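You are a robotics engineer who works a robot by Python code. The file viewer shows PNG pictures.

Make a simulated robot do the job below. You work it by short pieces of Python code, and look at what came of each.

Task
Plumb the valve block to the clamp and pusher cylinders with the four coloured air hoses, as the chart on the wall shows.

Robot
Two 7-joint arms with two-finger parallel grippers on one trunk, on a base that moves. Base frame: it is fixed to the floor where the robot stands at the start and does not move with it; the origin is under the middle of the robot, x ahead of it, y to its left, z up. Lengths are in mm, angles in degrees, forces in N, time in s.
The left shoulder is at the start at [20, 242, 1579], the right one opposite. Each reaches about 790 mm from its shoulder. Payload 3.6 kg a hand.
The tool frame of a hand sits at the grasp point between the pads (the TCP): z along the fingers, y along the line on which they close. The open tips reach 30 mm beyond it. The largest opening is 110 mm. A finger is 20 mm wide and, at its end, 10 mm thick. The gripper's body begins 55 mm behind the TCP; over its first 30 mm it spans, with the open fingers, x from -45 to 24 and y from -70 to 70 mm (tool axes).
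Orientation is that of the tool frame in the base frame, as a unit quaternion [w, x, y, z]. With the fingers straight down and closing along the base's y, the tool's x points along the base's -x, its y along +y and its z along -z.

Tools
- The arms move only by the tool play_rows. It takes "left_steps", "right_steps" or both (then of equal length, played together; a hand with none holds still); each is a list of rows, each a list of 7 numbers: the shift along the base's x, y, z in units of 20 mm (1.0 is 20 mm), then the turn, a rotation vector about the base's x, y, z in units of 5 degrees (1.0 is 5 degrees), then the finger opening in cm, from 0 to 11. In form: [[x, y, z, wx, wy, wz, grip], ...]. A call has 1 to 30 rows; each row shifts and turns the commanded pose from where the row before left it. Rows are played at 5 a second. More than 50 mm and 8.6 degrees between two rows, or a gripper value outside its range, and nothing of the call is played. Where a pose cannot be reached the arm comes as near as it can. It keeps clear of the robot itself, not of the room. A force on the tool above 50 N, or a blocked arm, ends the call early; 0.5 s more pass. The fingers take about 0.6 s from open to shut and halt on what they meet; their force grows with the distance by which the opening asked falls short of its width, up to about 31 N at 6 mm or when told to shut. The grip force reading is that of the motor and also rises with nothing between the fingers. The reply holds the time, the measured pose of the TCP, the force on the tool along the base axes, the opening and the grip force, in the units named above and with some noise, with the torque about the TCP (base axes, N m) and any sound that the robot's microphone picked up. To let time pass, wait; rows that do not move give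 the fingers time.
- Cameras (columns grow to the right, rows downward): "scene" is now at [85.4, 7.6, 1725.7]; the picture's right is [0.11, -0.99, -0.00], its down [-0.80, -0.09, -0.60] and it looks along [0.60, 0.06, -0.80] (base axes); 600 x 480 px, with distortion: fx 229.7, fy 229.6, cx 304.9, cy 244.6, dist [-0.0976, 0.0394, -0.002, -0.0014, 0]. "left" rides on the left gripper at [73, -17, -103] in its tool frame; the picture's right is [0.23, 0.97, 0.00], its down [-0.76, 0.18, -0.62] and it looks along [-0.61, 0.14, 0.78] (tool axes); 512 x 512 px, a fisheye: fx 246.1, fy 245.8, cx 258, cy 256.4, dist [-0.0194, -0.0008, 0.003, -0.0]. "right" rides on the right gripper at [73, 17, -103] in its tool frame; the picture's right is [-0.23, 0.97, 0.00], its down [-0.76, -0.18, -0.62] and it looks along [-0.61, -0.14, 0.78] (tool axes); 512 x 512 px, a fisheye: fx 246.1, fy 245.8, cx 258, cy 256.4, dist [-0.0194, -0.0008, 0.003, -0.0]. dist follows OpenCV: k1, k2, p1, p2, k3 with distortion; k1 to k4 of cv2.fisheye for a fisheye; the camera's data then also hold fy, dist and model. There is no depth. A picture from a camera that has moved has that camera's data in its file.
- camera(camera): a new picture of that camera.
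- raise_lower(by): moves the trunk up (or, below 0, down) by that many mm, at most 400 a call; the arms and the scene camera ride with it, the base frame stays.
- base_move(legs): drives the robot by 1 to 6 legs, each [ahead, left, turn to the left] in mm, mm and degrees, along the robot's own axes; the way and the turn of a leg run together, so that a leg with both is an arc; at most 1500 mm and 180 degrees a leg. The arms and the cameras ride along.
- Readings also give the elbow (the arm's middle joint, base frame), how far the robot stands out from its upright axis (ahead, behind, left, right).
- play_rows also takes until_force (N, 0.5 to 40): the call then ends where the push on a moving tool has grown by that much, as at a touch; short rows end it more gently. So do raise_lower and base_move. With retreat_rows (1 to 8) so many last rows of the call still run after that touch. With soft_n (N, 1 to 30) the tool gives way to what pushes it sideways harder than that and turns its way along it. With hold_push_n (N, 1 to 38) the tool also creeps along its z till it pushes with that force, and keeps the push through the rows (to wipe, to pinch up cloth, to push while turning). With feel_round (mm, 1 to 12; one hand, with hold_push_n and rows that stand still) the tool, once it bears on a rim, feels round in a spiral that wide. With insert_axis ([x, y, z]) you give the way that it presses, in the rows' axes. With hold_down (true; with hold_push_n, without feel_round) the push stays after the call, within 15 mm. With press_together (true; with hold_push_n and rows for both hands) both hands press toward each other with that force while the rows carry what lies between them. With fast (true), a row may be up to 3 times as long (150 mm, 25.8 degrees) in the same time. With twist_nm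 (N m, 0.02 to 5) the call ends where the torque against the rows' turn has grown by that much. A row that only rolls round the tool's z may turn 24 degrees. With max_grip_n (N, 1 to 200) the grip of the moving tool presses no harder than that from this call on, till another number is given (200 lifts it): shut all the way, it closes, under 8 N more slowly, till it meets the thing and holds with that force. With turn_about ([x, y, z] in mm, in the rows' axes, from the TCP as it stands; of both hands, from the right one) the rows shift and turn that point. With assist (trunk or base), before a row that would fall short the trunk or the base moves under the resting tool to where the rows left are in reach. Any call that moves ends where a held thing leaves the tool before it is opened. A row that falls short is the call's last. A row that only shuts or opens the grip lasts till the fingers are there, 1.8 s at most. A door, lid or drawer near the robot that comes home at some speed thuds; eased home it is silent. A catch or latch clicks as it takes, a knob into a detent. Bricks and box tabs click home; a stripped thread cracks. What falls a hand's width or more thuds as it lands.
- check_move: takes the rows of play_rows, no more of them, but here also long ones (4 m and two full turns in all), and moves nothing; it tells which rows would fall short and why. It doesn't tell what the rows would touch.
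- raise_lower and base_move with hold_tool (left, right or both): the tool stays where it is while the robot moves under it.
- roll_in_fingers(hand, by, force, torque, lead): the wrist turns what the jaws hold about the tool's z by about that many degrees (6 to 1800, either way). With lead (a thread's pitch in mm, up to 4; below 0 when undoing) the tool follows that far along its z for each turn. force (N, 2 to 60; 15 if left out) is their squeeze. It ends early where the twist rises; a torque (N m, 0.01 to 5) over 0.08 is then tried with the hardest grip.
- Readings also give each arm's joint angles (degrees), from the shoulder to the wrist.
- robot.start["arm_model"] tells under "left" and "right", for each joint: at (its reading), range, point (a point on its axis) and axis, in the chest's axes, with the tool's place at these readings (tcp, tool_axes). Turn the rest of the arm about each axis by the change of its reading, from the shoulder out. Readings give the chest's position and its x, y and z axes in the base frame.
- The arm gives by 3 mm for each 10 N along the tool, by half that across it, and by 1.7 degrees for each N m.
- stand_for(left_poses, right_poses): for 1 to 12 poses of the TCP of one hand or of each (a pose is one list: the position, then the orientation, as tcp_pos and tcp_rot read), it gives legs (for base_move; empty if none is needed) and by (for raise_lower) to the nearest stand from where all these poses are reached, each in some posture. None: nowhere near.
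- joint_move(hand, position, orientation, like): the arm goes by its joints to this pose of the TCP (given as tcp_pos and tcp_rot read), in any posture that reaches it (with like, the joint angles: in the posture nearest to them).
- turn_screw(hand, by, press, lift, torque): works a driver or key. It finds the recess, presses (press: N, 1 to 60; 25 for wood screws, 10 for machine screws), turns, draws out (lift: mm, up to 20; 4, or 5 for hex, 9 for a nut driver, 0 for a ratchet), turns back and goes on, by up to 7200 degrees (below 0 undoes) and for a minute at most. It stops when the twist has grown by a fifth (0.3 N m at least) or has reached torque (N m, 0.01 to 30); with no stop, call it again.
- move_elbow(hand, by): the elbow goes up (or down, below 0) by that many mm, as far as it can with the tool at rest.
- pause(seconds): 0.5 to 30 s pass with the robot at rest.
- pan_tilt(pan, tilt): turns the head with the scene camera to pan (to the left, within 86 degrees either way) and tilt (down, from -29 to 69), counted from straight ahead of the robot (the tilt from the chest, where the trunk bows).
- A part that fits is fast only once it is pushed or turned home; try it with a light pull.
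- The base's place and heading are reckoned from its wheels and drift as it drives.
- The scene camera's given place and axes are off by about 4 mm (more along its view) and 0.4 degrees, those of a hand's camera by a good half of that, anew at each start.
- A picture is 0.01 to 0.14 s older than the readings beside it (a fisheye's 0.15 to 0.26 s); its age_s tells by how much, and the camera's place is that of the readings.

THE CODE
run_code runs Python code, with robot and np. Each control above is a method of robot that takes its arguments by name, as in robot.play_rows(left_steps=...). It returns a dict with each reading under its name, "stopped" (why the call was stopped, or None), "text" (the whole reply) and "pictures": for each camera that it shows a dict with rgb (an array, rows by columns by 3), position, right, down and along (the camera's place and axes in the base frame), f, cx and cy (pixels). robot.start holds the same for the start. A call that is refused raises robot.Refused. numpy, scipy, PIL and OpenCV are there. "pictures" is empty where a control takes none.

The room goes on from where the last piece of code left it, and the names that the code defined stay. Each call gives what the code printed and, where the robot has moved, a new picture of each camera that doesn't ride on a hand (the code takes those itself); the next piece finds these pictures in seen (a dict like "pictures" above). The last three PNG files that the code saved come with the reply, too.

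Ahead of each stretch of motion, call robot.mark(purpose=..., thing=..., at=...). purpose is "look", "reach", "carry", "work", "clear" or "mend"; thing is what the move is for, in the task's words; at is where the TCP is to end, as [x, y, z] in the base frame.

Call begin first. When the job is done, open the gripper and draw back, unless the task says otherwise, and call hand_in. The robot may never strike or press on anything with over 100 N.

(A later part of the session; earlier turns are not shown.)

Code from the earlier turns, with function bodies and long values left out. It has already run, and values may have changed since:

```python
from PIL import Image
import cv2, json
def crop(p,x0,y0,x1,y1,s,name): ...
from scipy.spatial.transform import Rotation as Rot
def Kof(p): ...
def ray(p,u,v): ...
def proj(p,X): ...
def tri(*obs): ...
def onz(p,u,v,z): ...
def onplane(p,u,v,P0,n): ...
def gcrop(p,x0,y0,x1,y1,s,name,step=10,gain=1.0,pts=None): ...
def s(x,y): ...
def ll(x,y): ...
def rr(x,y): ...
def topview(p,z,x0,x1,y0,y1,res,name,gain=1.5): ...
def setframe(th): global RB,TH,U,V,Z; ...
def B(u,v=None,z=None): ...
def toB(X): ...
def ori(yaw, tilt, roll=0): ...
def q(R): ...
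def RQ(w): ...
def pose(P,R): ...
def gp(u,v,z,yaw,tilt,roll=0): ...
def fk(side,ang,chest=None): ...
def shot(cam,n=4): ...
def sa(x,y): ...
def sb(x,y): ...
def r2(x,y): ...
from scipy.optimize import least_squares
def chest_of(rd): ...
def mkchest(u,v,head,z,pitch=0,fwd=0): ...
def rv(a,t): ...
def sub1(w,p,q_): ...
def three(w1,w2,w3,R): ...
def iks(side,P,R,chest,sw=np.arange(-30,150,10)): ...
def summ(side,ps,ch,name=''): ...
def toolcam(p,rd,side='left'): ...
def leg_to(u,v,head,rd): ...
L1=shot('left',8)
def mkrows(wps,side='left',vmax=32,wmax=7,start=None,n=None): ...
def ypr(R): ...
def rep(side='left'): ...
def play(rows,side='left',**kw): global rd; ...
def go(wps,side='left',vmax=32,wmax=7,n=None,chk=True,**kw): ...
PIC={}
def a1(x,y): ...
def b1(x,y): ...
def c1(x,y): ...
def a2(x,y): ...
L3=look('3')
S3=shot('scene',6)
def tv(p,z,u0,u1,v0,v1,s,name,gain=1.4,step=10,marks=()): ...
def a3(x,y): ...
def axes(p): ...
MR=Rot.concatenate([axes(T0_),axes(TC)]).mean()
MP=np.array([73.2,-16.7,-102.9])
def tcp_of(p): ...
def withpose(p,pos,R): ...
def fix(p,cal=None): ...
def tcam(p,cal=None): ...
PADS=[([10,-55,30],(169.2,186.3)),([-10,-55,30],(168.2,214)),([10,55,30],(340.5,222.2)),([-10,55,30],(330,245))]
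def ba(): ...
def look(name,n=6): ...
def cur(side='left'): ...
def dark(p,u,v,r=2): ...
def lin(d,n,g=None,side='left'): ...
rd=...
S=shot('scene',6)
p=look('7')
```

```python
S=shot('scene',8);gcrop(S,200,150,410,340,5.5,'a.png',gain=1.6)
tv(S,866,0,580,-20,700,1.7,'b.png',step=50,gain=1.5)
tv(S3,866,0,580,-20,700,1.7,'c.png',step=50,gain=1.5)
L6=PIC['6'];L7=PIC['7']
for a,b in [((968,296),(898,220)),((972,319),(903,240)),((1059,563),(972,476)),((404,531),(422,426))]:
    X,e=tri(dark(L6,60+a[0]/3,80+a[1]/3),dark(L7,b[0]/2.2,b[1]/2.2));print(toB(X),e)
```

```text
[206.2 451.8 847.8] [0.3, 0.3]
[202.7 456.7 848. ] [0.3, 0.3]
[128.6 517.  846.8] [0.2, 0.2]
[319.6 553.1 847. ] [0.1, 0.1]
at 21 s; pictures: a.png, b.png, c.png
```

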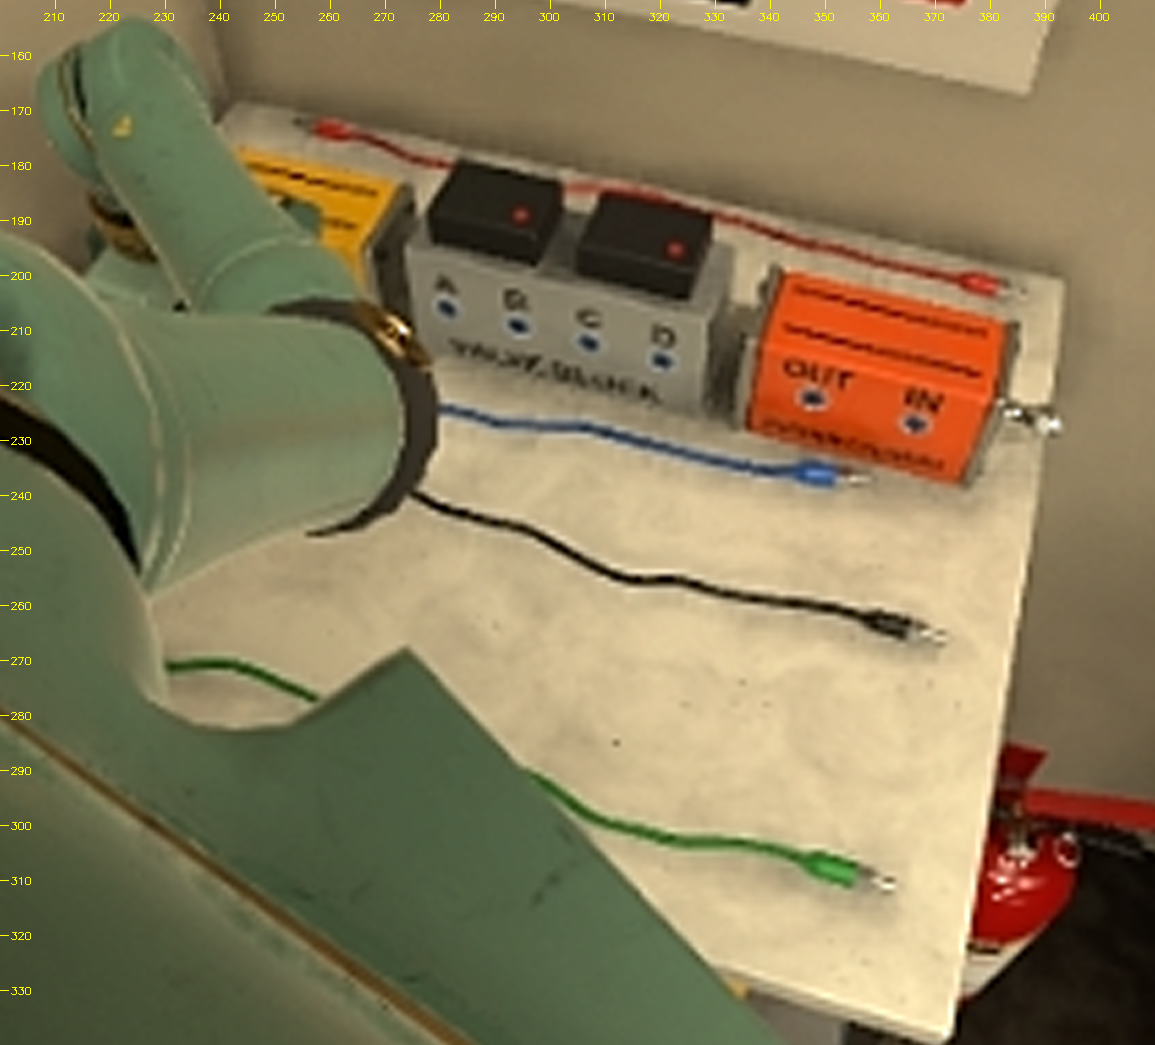

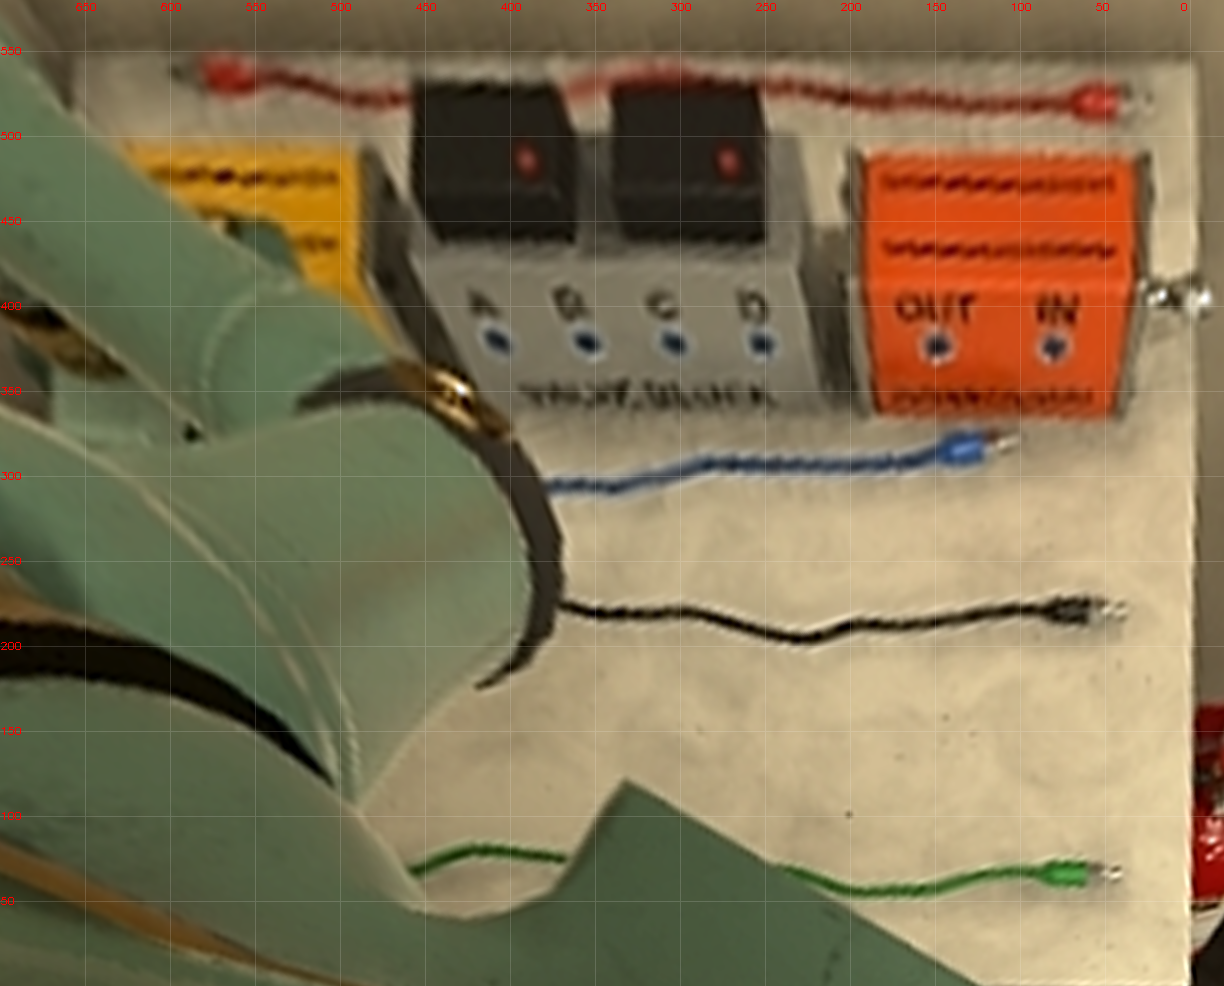

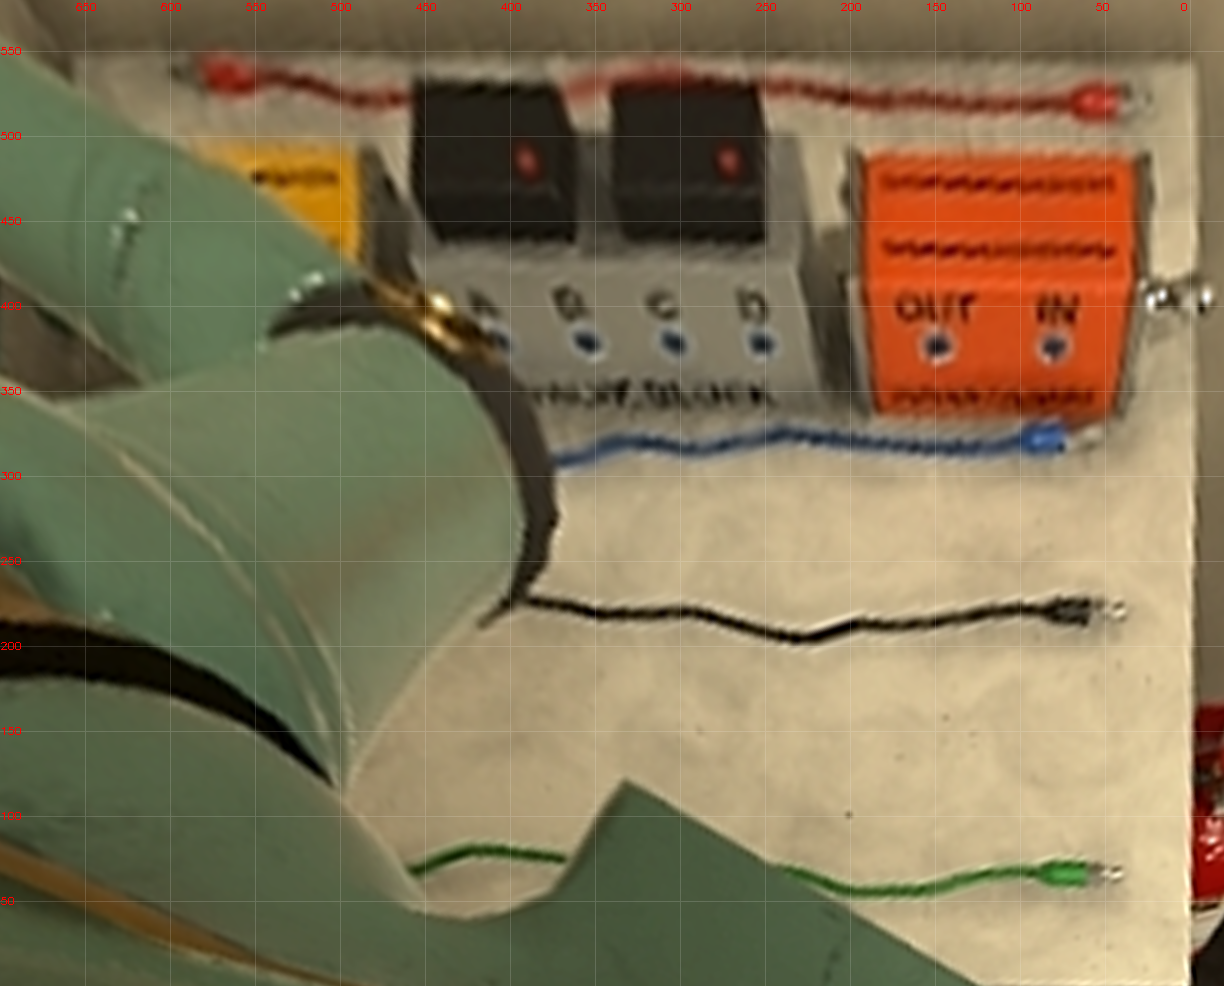

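```python
rd=robot.pause(seconds=0.5);rep()
L7o=L7;L7=look('7');L5=PIC['5']
print(np.abs(L7['rgb'].astype(float)-L7o['rgb']).mean())
for a,b in [((968,296),(898,220)),((972,319),(903,240)),((1059,563),(972,476)),((404,531),(422,426))]:
    g0=cv2.cvtColor(L7o['rgb'],cv2.COLOR_RGB2GRAY);g1=cv2.cvtColor(L7['rgb'],cv2.COLOR_RGB2GRAY)
    d0=dark(L7o,b[0]/2.2,b[1]/2.2)
    n=cv2.calcOpticalFlowPyrLK(g0,g1,np.float32([[d0[1:]]]),None)[0][0,0]
    X,e=tri(dark(L6,60+a[0]/3,80+a[1]/3),dark(L7,*n));print(n-d0[1:],toB(X),e)
gcrop(L7,0,0,512,400,2.2,'l.png',step=20,gain=1.3)
```

```text
t 21.0 stop: None | tcp [276.2 550.  891.2] ytr [90.   3.8 -0.2] F [0.2 0.4 0.9] w 23.8 0.1 el [  79.  324. 1121.] j [  39.   16.   84.   66.   -6. -101.   71.]
    left_mean force [0.15, -0.13, -0.06]
    right_mean force [-0.19, 0.03, 0.06]
5.220888773600261
[ 2.1 -5.3] [212.5 449.2 858.2] [0.2, 0.2]
code22:7: RuntimeWarning: invalid value encountered in scalar divide
  yy,xx=np.mgrid[-r:r+1,-r:r+1];u=x+(w*xx).sum()/w.sum();v=y+(w*yy).sum()/w.sum()
Traceback (most recent call last):
  File "code28", line 9, in <module>
    X,e=tri(dark(L6,60+a[0]/3,80+a[1]/3),dark(L7,*n));print(n-d0[1:],toB(X),e)
                                         ~~~~^^^^^^^
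  File "code22", line 6, in dark
    x,y=int(round(u)),int(round(v));w=g[y-r:y+r+1,x-r:x+r+1];w=np.clip(np.median(g[y-5:y+6,x-5:x+6])-w-3,0,None)
            ~~~~~^^^
ValueError: cannot convert float NaN to integer
at 21 s; pictures: scene
```

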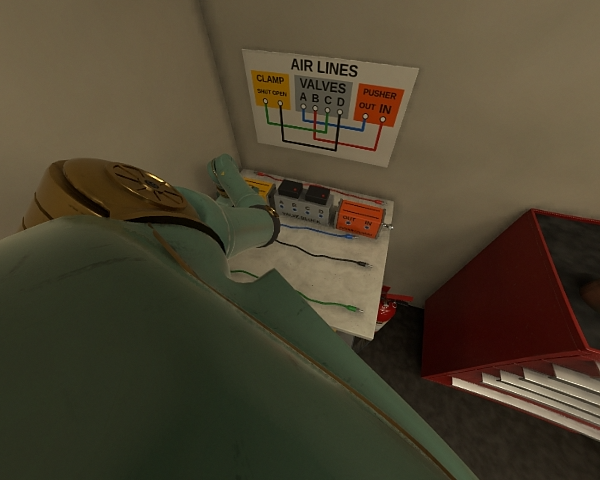

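```python
def look(name,n=6,wait=True):
    global rd
    if wait: rd=robot.pause(seconds=0.5)
    PIC[name]=fix(shot('left',n));return PIC[name]
L7s=L7
robot.mark(purpose='mend',thing='blue hose',at=B(270,490,893).tolist())
play([[0,0,0,0,0,0,0.0]],max_grip_n=12)
go([(B(270,490,893),ori(90,4,0),0)],vmax=18)
play([[0,0,0,0,0,0,3.0]],max_grip_n=200)
robot.mark(purpose='reach',thing='blue hose, left plug',at=B(275,585,893).tolist())
go([(B(270,500,910),ori(90,6,0),3.0),(B(274,570,918),ori(90,10,0),3.0)],vmax=18)
p=look('8');gcrop(p,0,0,512,400,2.2,'l.png',step=20,gain=1.3)
tv(p,866.5,200,360,460,680,5,'b.png');gcrop(L7,0,0,512,400,2.2,'a.png',step=20,gain=1.3)
```

```text
t 22.9 stop: None | tcp [276.7 550.  892.2] ytr [89.8  4.1 -0.1] F [-0.1 -0.2  0.7] w 5.3 13.8 el [  79.  324. 1121.] j [  39.   16.   84.   66.   -6. -101.   71.]
    left_mean force [-0.09, -0.67, 0.04]
    right_mean force [0.09, -0.01, 0.25]
    left joints allow a turn about the tool's z of [290.0, -130.0]
t 24.3 stop: None | tcp [268.6 490.4 892.8] ytr [90.3  4.4 -0.2] F [ 1.  -0.6 -0.2] w 5.3 13.6 el [  66.  270. 1117.] j [  41.    6.   83.   77.   -8. -102.   73.]
    left joints allow a turn about the tool's z of [300.0, -130.0]
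t 24.8 stop: None | tcp [268.  490.4 892.3] ytr [90.4  3.8 -0.3] F [ 0.3 -0.1 -0.6] w 30.3 0.2 el [  72.  269. 1116.] j [  41.    6.   83.   76.   -8. -103.   73.]
    left_mean force [0.13, -0.35, 0.06]
    right_mean force [0.22, 0.11, 0.07]
    left joints allow a turn about the tool's z of [300.0, -130.0]
t 26.8 stop: None | tcp [275.2 571.8 918.8] ytr [89.9 10.3  0.1] F [-0.3  0.2 -0.1] w 30.3 0.0 el [  84.  321. 1120.] j [  39.   16.   82.   71.  -10. -101.   70.]
    left joints allow a turn about the tool's z of [300.0, -130.0]
at 27 s; pictures: scene, l.png, b.png, a.png
```

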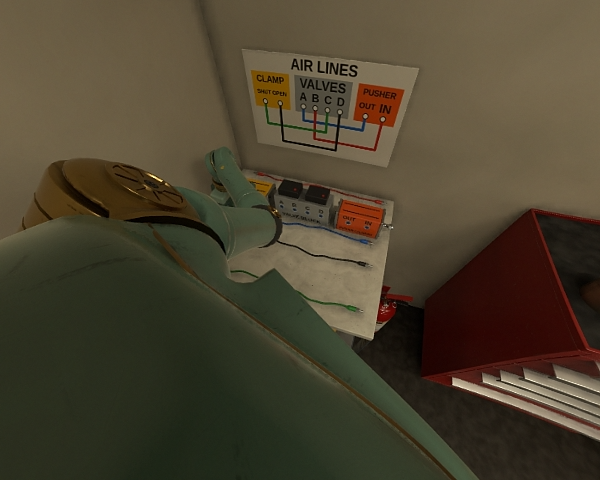

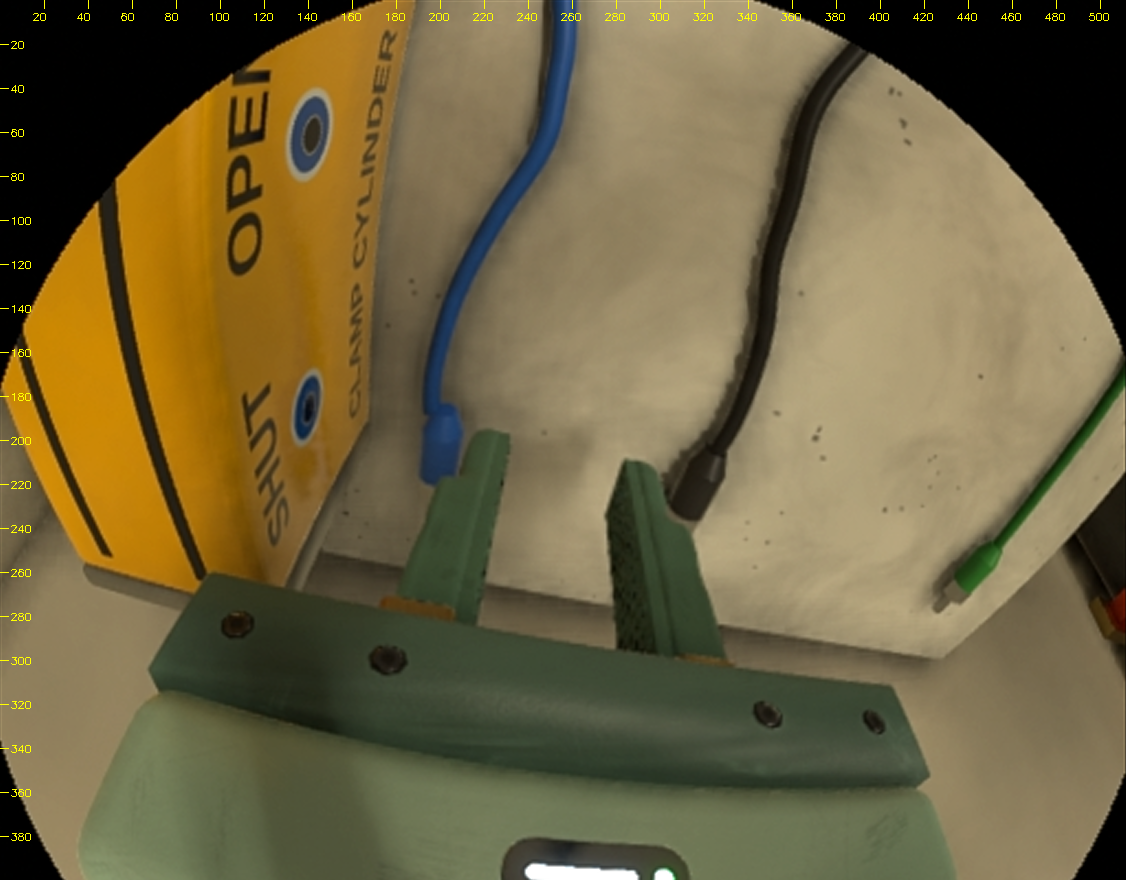

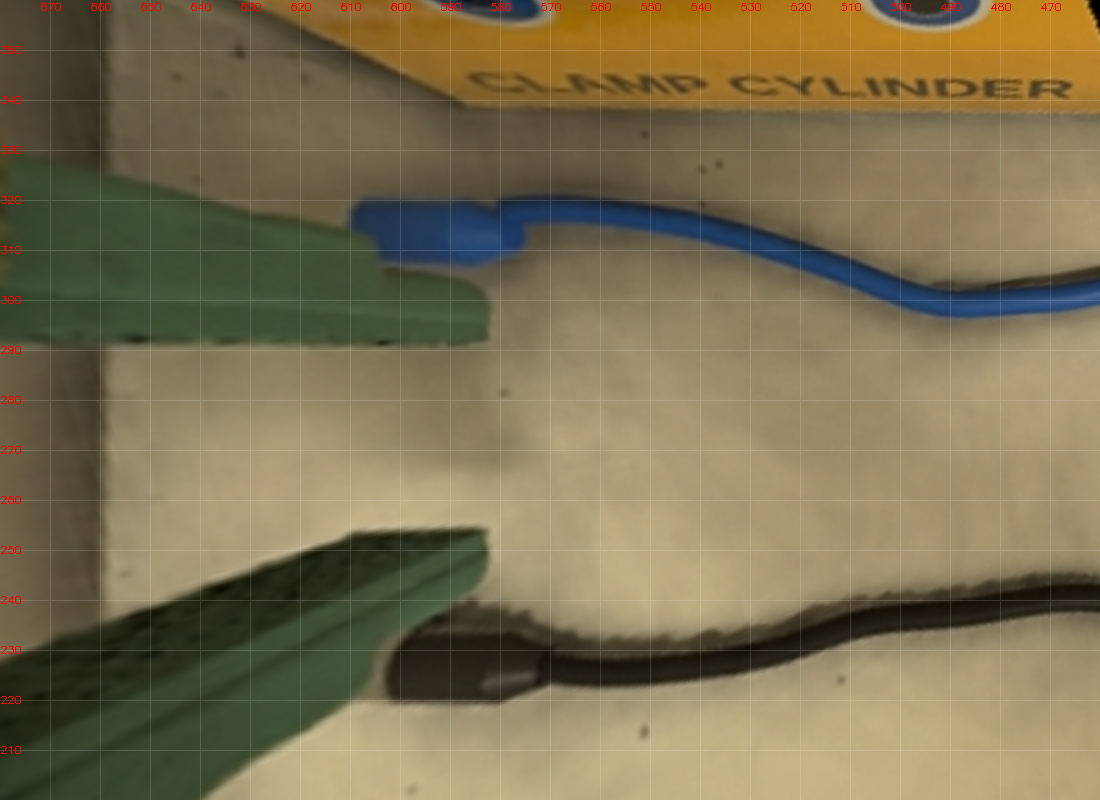

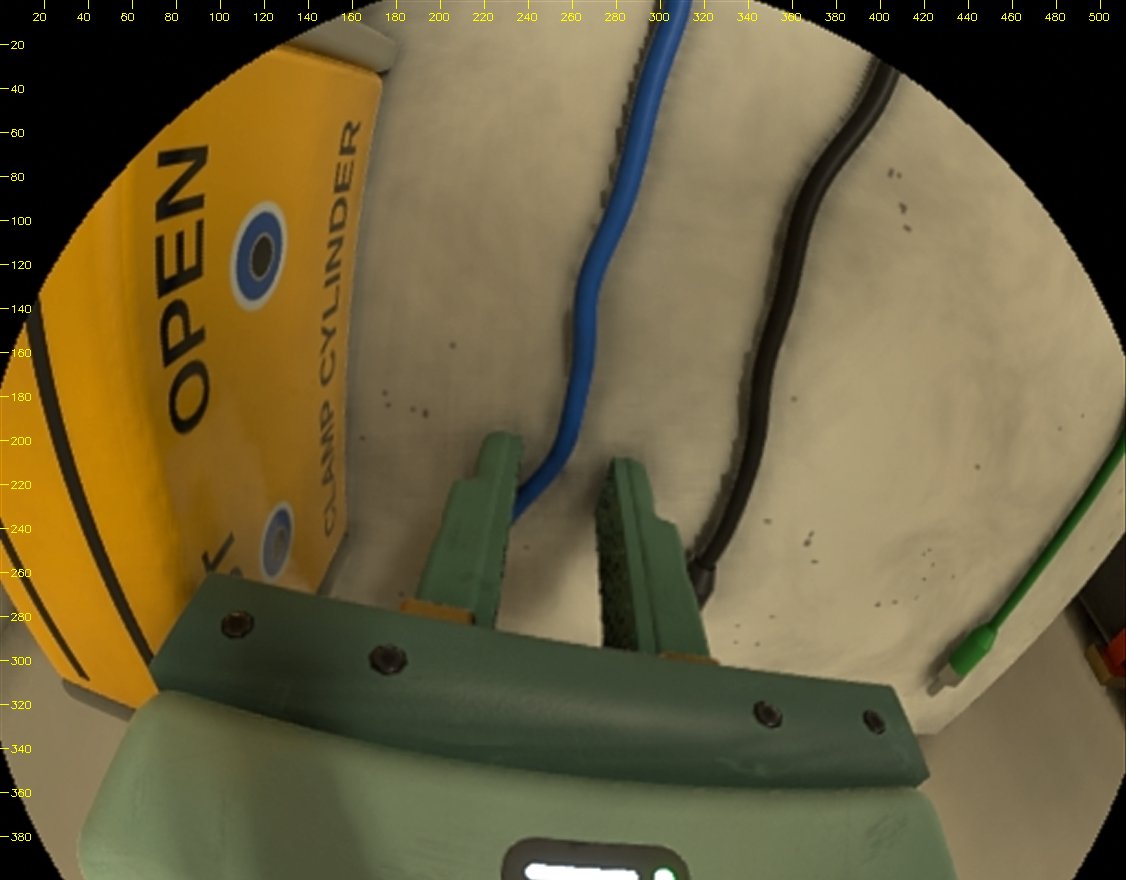

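```python
from scipy import ndimage as ndi
L8=PIC['8'];CAL=np.array([-0.3,1.7,0,0.1,-0.1,0])
def face(p,v0,z0,uf,half=14,s=8):
    a=(np.arange(2*half*s)+.5)/s-half;Zg,Vg=np.meshgrid(z0-a,v0-a,indexing='ij')
    uv=proj(p,B(np.stack([np.full(Vg.size,uf),Vg.ravel(),Zg.ravel()],1))).astype(np.float32).reshape(*Vg.shape,2)
    return cv2.remap(p['rgb'],uv[...,0],uv[...,1],cv2.INTER_CUBIC),Vg,Zg
def portobs(p,v0,z0,uf=339,show=None):
    im,Vg,Zg=face(p,v0,z0,uf,16);f=im.astype(float);r=f[...,0]
    c=np.unravel_index(np.argmax(ndi.gaussian_filter(f[...,2]-f[...,0],30)),r.shape)
    yy,xx=np.mgrid[:r.shape[0],:r.shape[1]];d=np.hypot(yy-c[0],xx-c[1])/8
    th=(np.median(r[(d>3.5)&(d<5)])+np.median(r[(d>7)&(d<8.5)]))/2
    m=ndi.binary_fill_holes((r<th)&(d<10));lab,_=ndi.label(m);m=lab==lab[c]
    v,z=Vg[m].mean(),Zg[m].mean();rad=np.sqrt(m.sum()/np.pi)/8
    if show is not None:
        im=np.clip(im*1.5,0,255).astype(np.uint8);im[m^ndi.binary_erosion(m)]=255;show.append(im)
    return (p,*proj(p,B(uf,v,z))[0]),(round(v,1),round(z,1),round(rad,1))
L1,L5,L6,L7,L8=[fix(a) for a in(L1,L5,L6,L7,L8)]
OBS={};sh=[]
for n,v0,ps in[('OPEN',490,[L1,L5,L6,L7,L8]),('SHUT',554,[L1,L7,L8])]:
    for p in ps:
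        o,i=portobs(p,v0,906,show=sh);print(n,i);OBS.setdefault(n,[]).append(o)
Image.fromarray(np.vstack([np.hstack(sh[:4]),np.hstack(sh[4:])])).save('a.png')
for i,a in enumerate([(903,123),(908,142),(801,293),(981,376),(414,294),(388,325),(544,432),(823,458),(777,413)]):
    o=dark(L8,a[0]/2.2,a[1]/2.2);X=onz(*o,860);ob=[o]
    for p in (L5,L6,L7):
        uv=proj(p,X)[0]
        if i>4 and p is not L7: continue
        try:
            d=dark(p,*uv)
            if np.hypot(d[1]-uv[0],d[2]-uv[1])<3: ob.append(d)
        except Exception as e: pass
    if len(ob)>1: OBS['sp%d'%i]=ob
OBS['cl_fr']=[b1(662,438)];OBS['cl_bl']=[b1(944,486),(L8,109/2.2,556/2.2),(L7,86/2.2,680/2.2)];OBS.pop('cl_fr')
OBS['clampBFL']=[b1(808,180),(L8,368/2.2,421/2.2),(L7,346/2.2,533/2.2)]
CAL,PT=ba()
for n in PT: print(n,toB(PT[n]),len(OBS[n]))
```

```text
OPEN (np.float64(488.0), np.float64(906.3), np.float64(6.1))
OPEN (np.float64(488.6), np.float64(907.3), np.float64(7.2))
OPEN (np.float64(489.7), np.float64(907.7), np.float64(7.2))
OPEN (np.float64(489.4), np.float64(907.6), np.float64(7.4))
OPEN (np.float64(490.6), np.float64(908.7), np.float64(7.4))
SHUT (np.float64(551.1), np.float64(907.9), np.float64(6.2))
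SHUT (np.float64(567.3), np.float64(919.5), np.float64(3.1))
SHUT (np.float64(552.2), np.float64(910.3), np.float64(7.1))
cal [-0.24, 1.71, -1.15, 0.01, 0.04, 0.1] rms 2.3897033604133697 pads [ 0.4  0.1  0.1  0.5 -0.1 -1.3 -0.7 -0. ]
OPEN [340.1 489.9 906.5] 5
SHUT [315.7 519.9 954.4] 3
sp0 [211.5 449.2 859.3] 3
sp1 [207.9 453.6 858.9] 3
sp2 [223.  511.2 865.8] 3
sp3 [138.  510.3 857.2] 4
sp4 [327.4 541.1 860.9] 3
sp5 [338.6 559.  849. ] 2
sp6 [280.  592.5 847.2] 2
sp7 [175.2 572.2 848.8] 2
sp8 [202.7 560.1 848.5] 2
cl_bl [395.3 584.5 940.8] 3
clampBFL [343.2 595.3 854.2] 3
at 27 s; pictures: a.png
```

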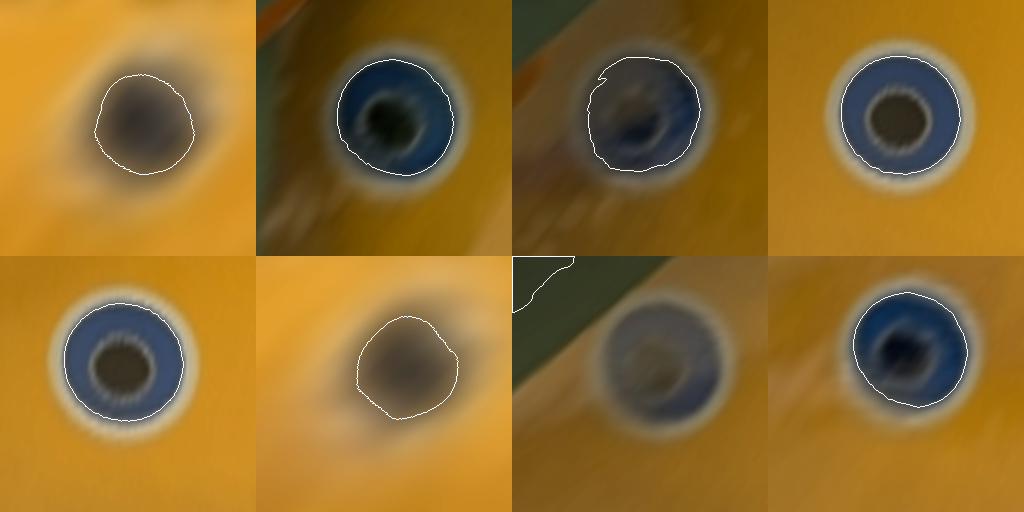

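```python
OBS['SHUT'].pop(1)
def ba(zt=860):
    names=list(OBS);X0=np.array([tri(*OBS[n])[0] if not n.startswith('sp') else onz(*OBS[n][0],zt) for n in names])
    raws={}
    for n in names:
        for p,u,v in OBS[n]: r_=p.get('raw',p);raws[id(r_)]=r_
    ids=list(raws);nv=len(ids);tc={i:tcp_of(raws[i]) for i in ids}
    by={i:[(j,u,v) for j,n in enumerate(names) for p,u,v in OBS[n] if id(p.get('raw',p))==i] for i in ids};by={i:np.array(a) for i,a in by.items()}
    def f(x):
        cal=x[:6];e=x[6:6+6*nv].reshape(-1,6);X=x[6+6*nv:].reshape(-1,3);r=[cal[:3]/2.,cal[3:]/0.25,e[:,:3].ravel()/0.5,e[:,3:].ravel()/0.1]
        Rc=Rot.from_rotvec(cal[3:],degrees=True)*MR
        for k,i in enumerate(ids):
            P,R=tc[i];R=Rot.from_rotvec(e[k,3:],degrees=True)*R;c=withpose(raws[i],P+e[k,:3]+R.apply(MP+cal[:3]),R*Rc)
            r.append(((proj(c,X[by[i][:,0].astype(int)])-by[i][:,1:])/0.4).ravel())
        r.append(np.array([(X[j,2]-zt)/0.5 for j,n in enumerate(names) if n.startswith('sp')]))
        t=tcam(L3,cal)
        for P,uv in PADS: r.append((proj(t,P)[0]-uv)/0.5)
        return np.concatenate(r)
    o=least_squares(f,np.r_[np.zeros(6+6*nv),X0.ravel()],loss='soft_l1')
    print('cal',np.round(o.x[:6],2).tolist(),'rms',np.sqrt(np.mean(o.fun**2)),'pads',o.fun[-8:]*.5)
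    return o.x[:6],dict(zip(names,o.x[6+6*nv:].reshape(-1,3)))
CAL,PT=ba()
for n in ('OPEN','SHUT','cl_bl','clampBFL'): print(n,toB(PT[n]))
go([(B(285,594,906),ori(90,5,0),7.5)],n=4)
p=look('9');tv(p,866.5,200,360,520,680,6,'b.png');gcrop(p,100,100,400,320,3.5,'l.png',step=20,gain=1.3)
```

```text
cal [-0.13, 1.42, -0.68, -0.03, -0.08, -0.02] rms 1.1211867125368749 pads [ 0.4 -0.1 -0.   0.4  0.2 -1.  -0.6  0.2]
OPEN [339.8 489.9 907.1]
SHUT [340.3 553.4 907.6]
cl_bl [391.2 580.5 942.8]
clampBFL [340.5 589.7 861.2]
t 29.9 stop: None | tcp [284.  591.7 905. ] ytr [90.   5.1  0.2] F [ 0.9 -0.6  0.5] w 75.5 0.0 el [  92.  365. 1138.] j [ 39.  24.  85.  58.  -8. -99.  70.]
    left joints allow a turn about the tool's z of [280.0, -120.0]
at 30 s; pictures: scene, b.png, l.png
```

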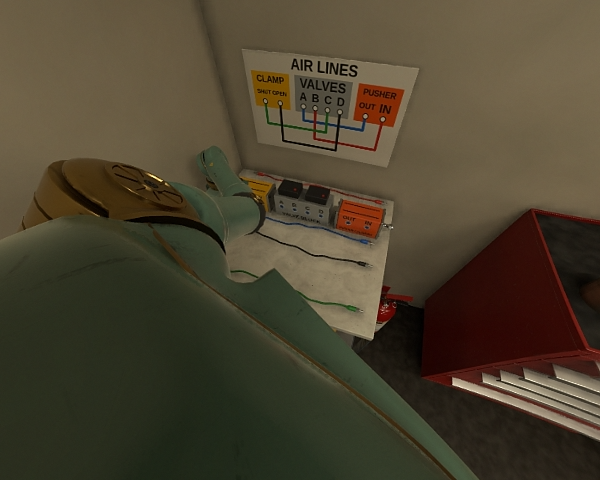

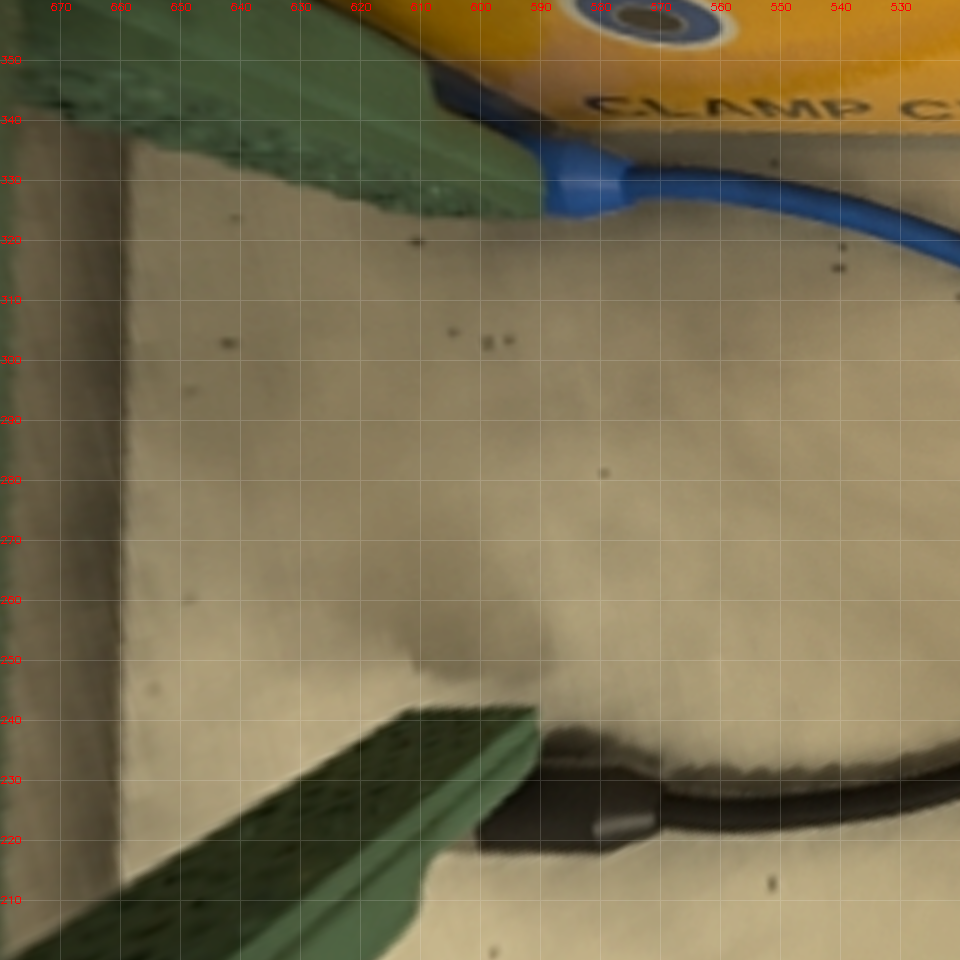

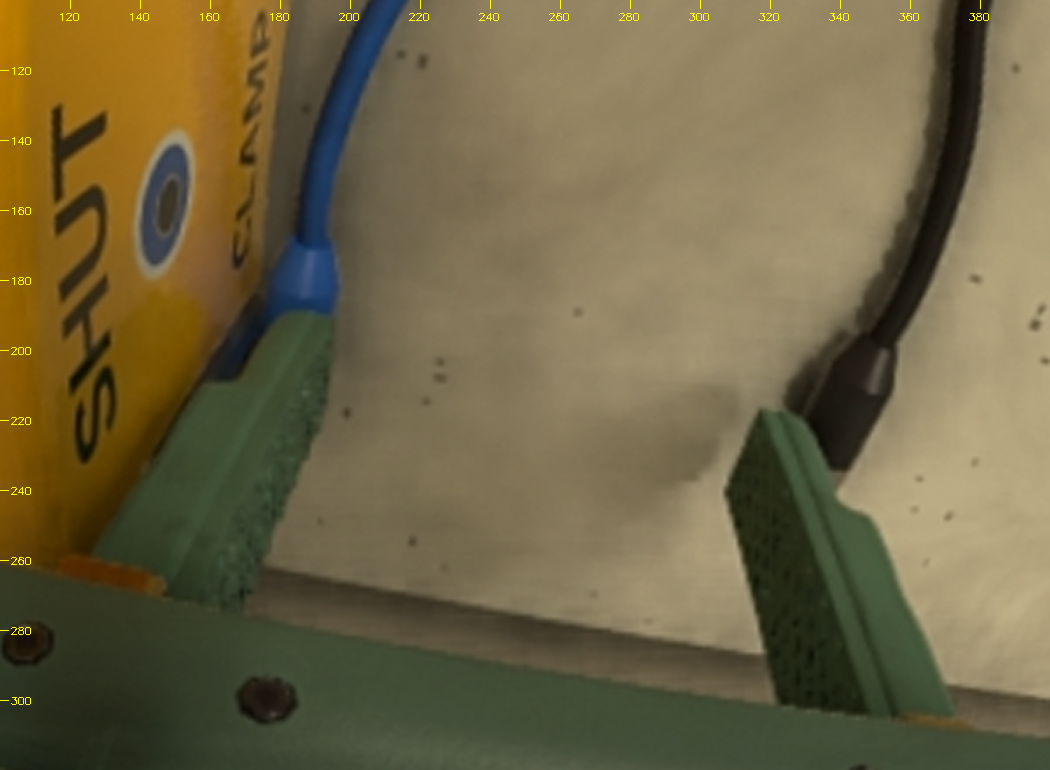

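```python
p=look('9b',wait=False);tv(p,866.5,200,360,440,680,5,'b.png')
S=shot('scene',8);tv(S,865,150,450,-20,700,1.7,'c.png',step=25,gain=1.5);gcrop(S,200,150,410,340,5.5,'a.png',gain=1.6)
```

```text
at 30 s; pictures: b.png, c.png, a.png
```

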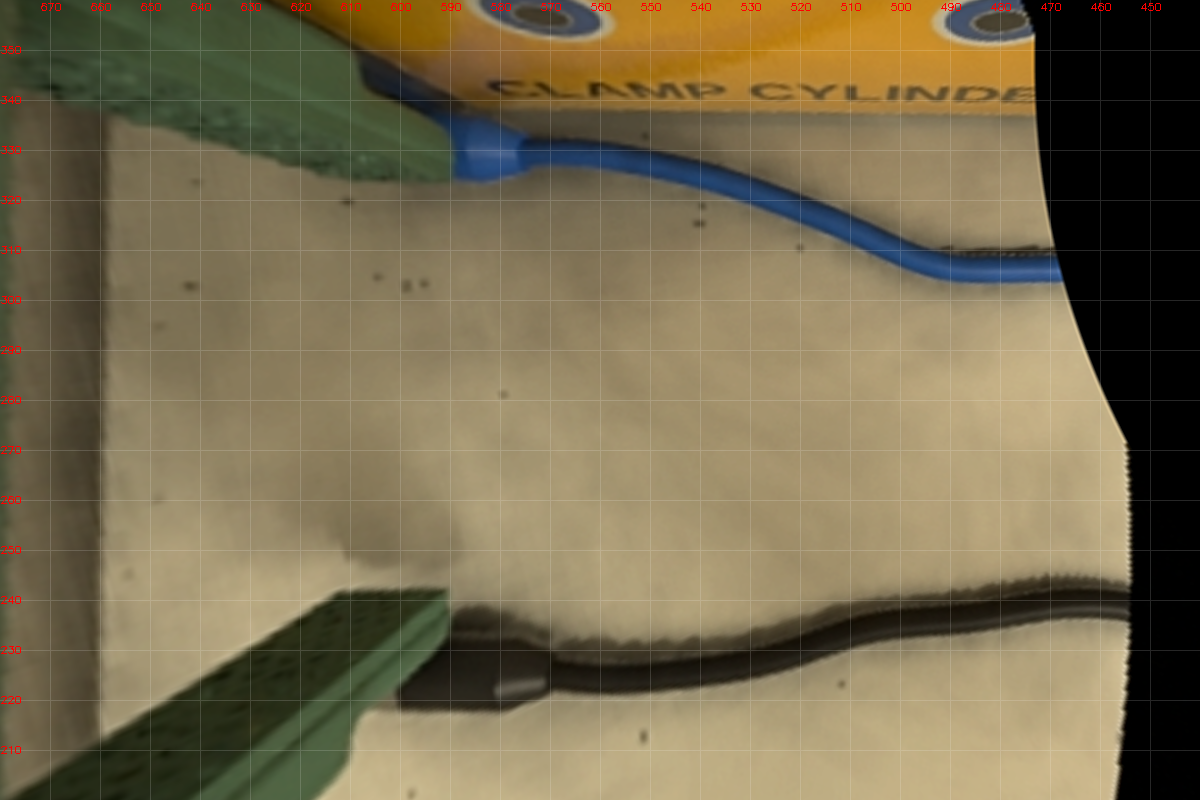

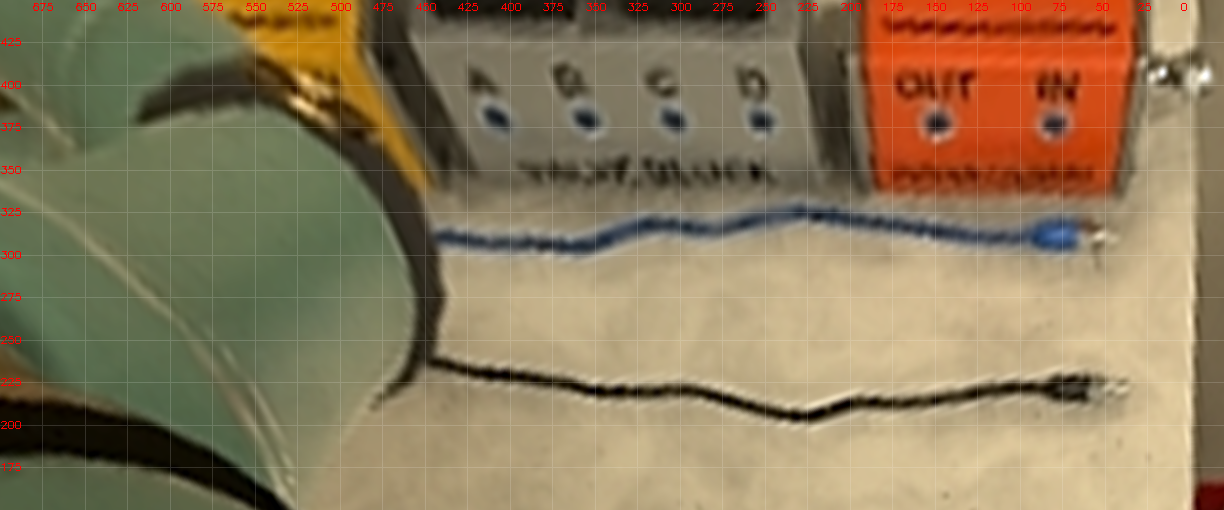

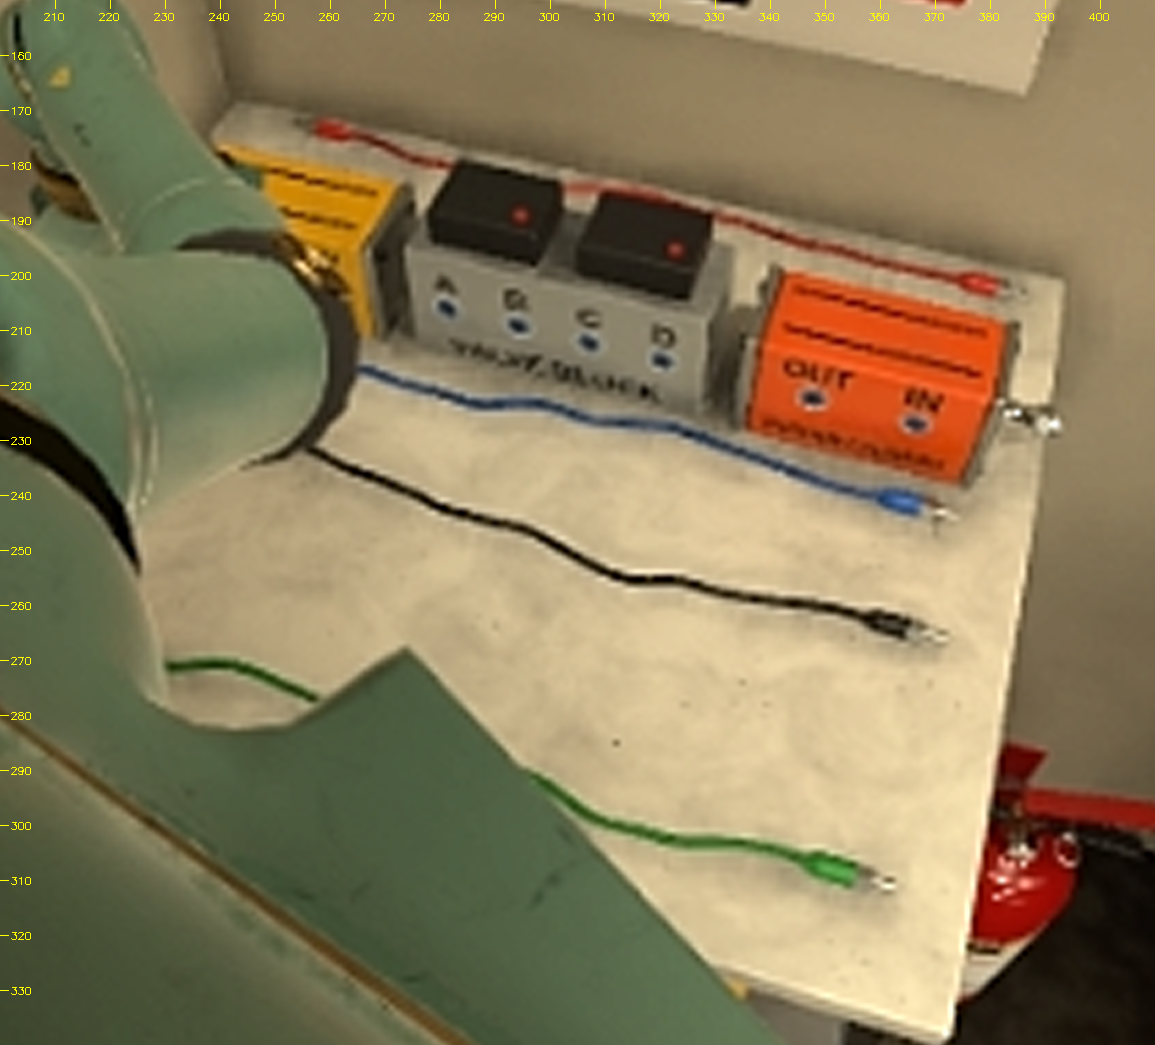

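```python
robot.mark(purpose='reach',thing='blue hose, right plug',at=B(280,78,892).tolist())
go([(B(265,570,940),ori(82,5),7.5),(B(235,340,975),ori(0,5),7.5),(B(262,100,945),ori(-82,6),7.5),(B(277,82,918),ori(-90,6),7.5)],wmax=7.5)
p=look('10');tv(p,866.5,190,360,-10,200,5.5,'b.png');gcrop(p,0,0,512,400,2.2,'l.png',step=20,gain=1.3)
```

```text
t 37.2 stop: None | tcp [276.   83.3 918.4] ytr [-90.2   5.7  -0. ] F [1.3 0.7 0.5] w 75.5 0.0 el [  68.  303. 1110.] j [  33.   19.  -25.   72.   68. -110.   -8.]
    left joints allow a turn about the tool's z of [170.0, -210.0]
at 38 s; pictures: scene, b.png, l.png
```

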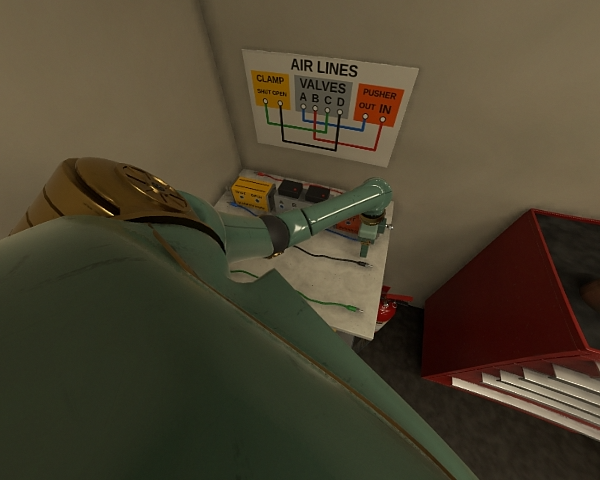

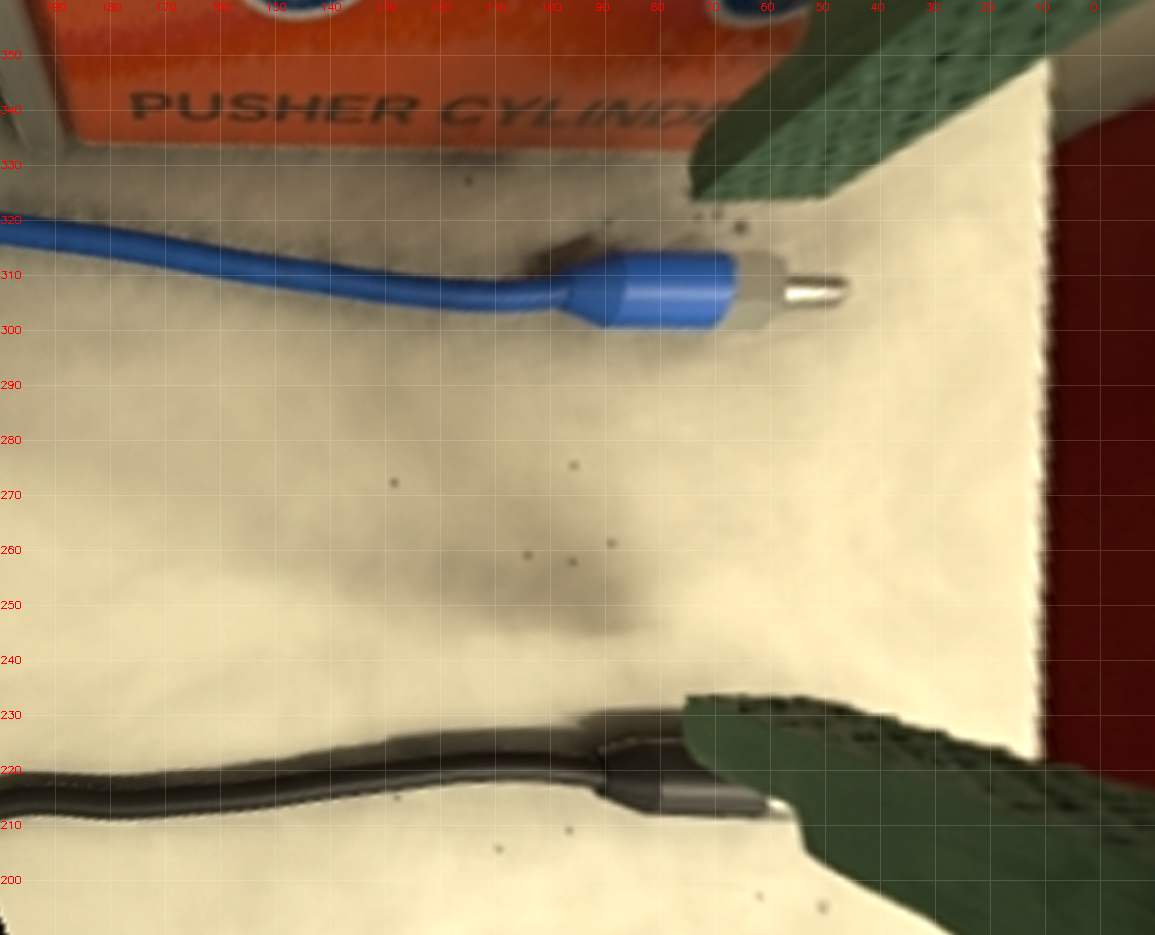

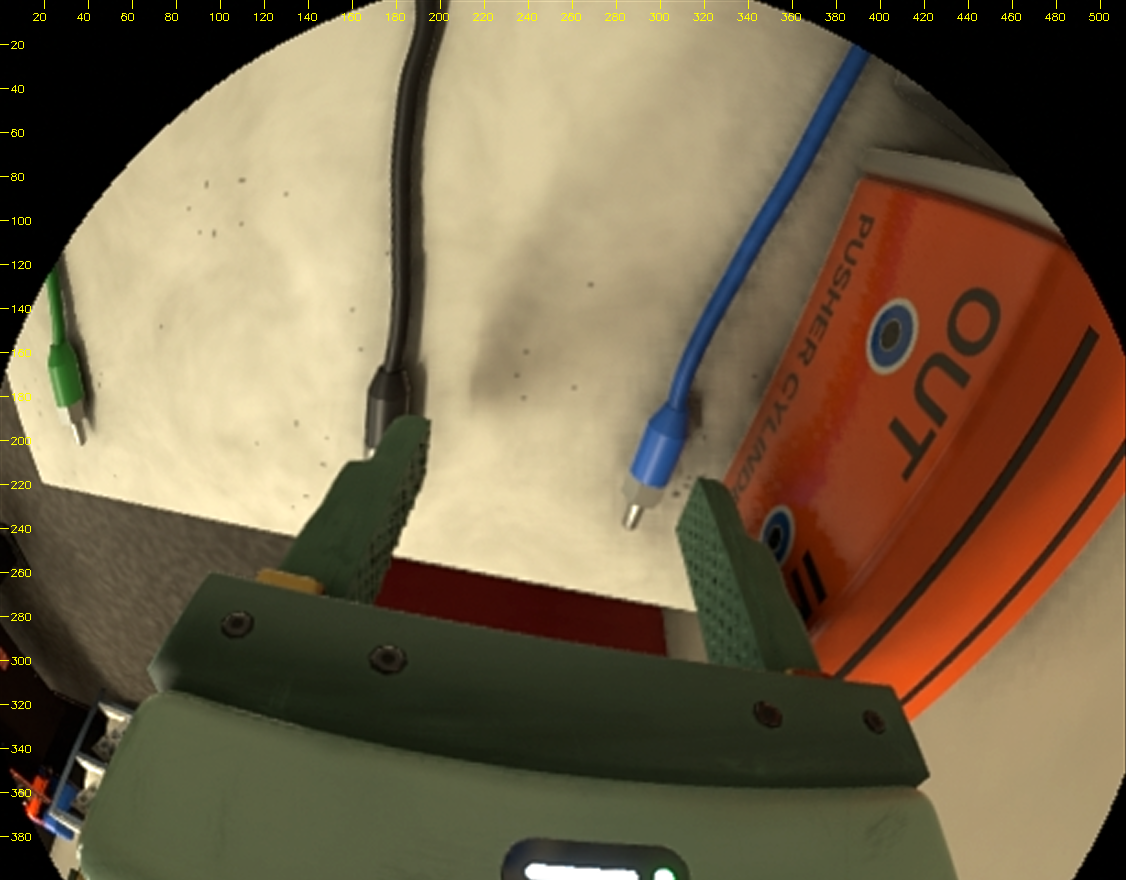

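```python
def goto(u,v,z,yaw,tilt,g=None,roll=0,**kw): return go([(B(u,v,z),ori(yaw,tilt,roll),g)],**kw)
go([(B(280,82.5,906),ori(-90,6)),(B(280,82.5,891.7),ori(-90,6))],n=6,until_force=4)
P,R=cur()
if toB(P)[2]<893.5:
    play(lin([2,0,0],1,5.5)+lin([0,0,0],1,4.0)+lin([0,0,0],1,2.5)+lin([0,0,0],1,1.4)+lin([0,0,0],1,0))
p=look('11',wait=False);gcrop(p,0,0,512,400,2.2,'l.png',step=20,gain=1.3);gcrop(p,200,150,320,300,6,'a.png',gain=1.3)
```

```text
t 39.3 stop: None | tcp [281.6  82.6 892.4] ytr [-90.    5.7   0.2] F [ 2.5 -0.9  2.3] w 75.5 0.0 el [  68.  297. 1110.] j [  34.   18.  -26.   66.   64. -103.  -13.]
    left joints allow a turn about the tool's z of [160.0, -220.0]
t 41.0 stop: None | tcp [282.7  82.1 890.7] ytr [-90.1   5.7   0.4] F [-1.2 -0.8  4. ] w 14.0 30.7 el [  69.  297. 1112.] j [  34.   18.  -26.   65.   63. -102.  -14.]
    left_mean force [-1.71, 0.84, 3.73]
    right_mean force [-0.3, 0.11, 0.1]
    left joints allow a turn about the tool's z of [160.0, -220.0]
at 41 s; pictures: scene, l.png, a.png
```

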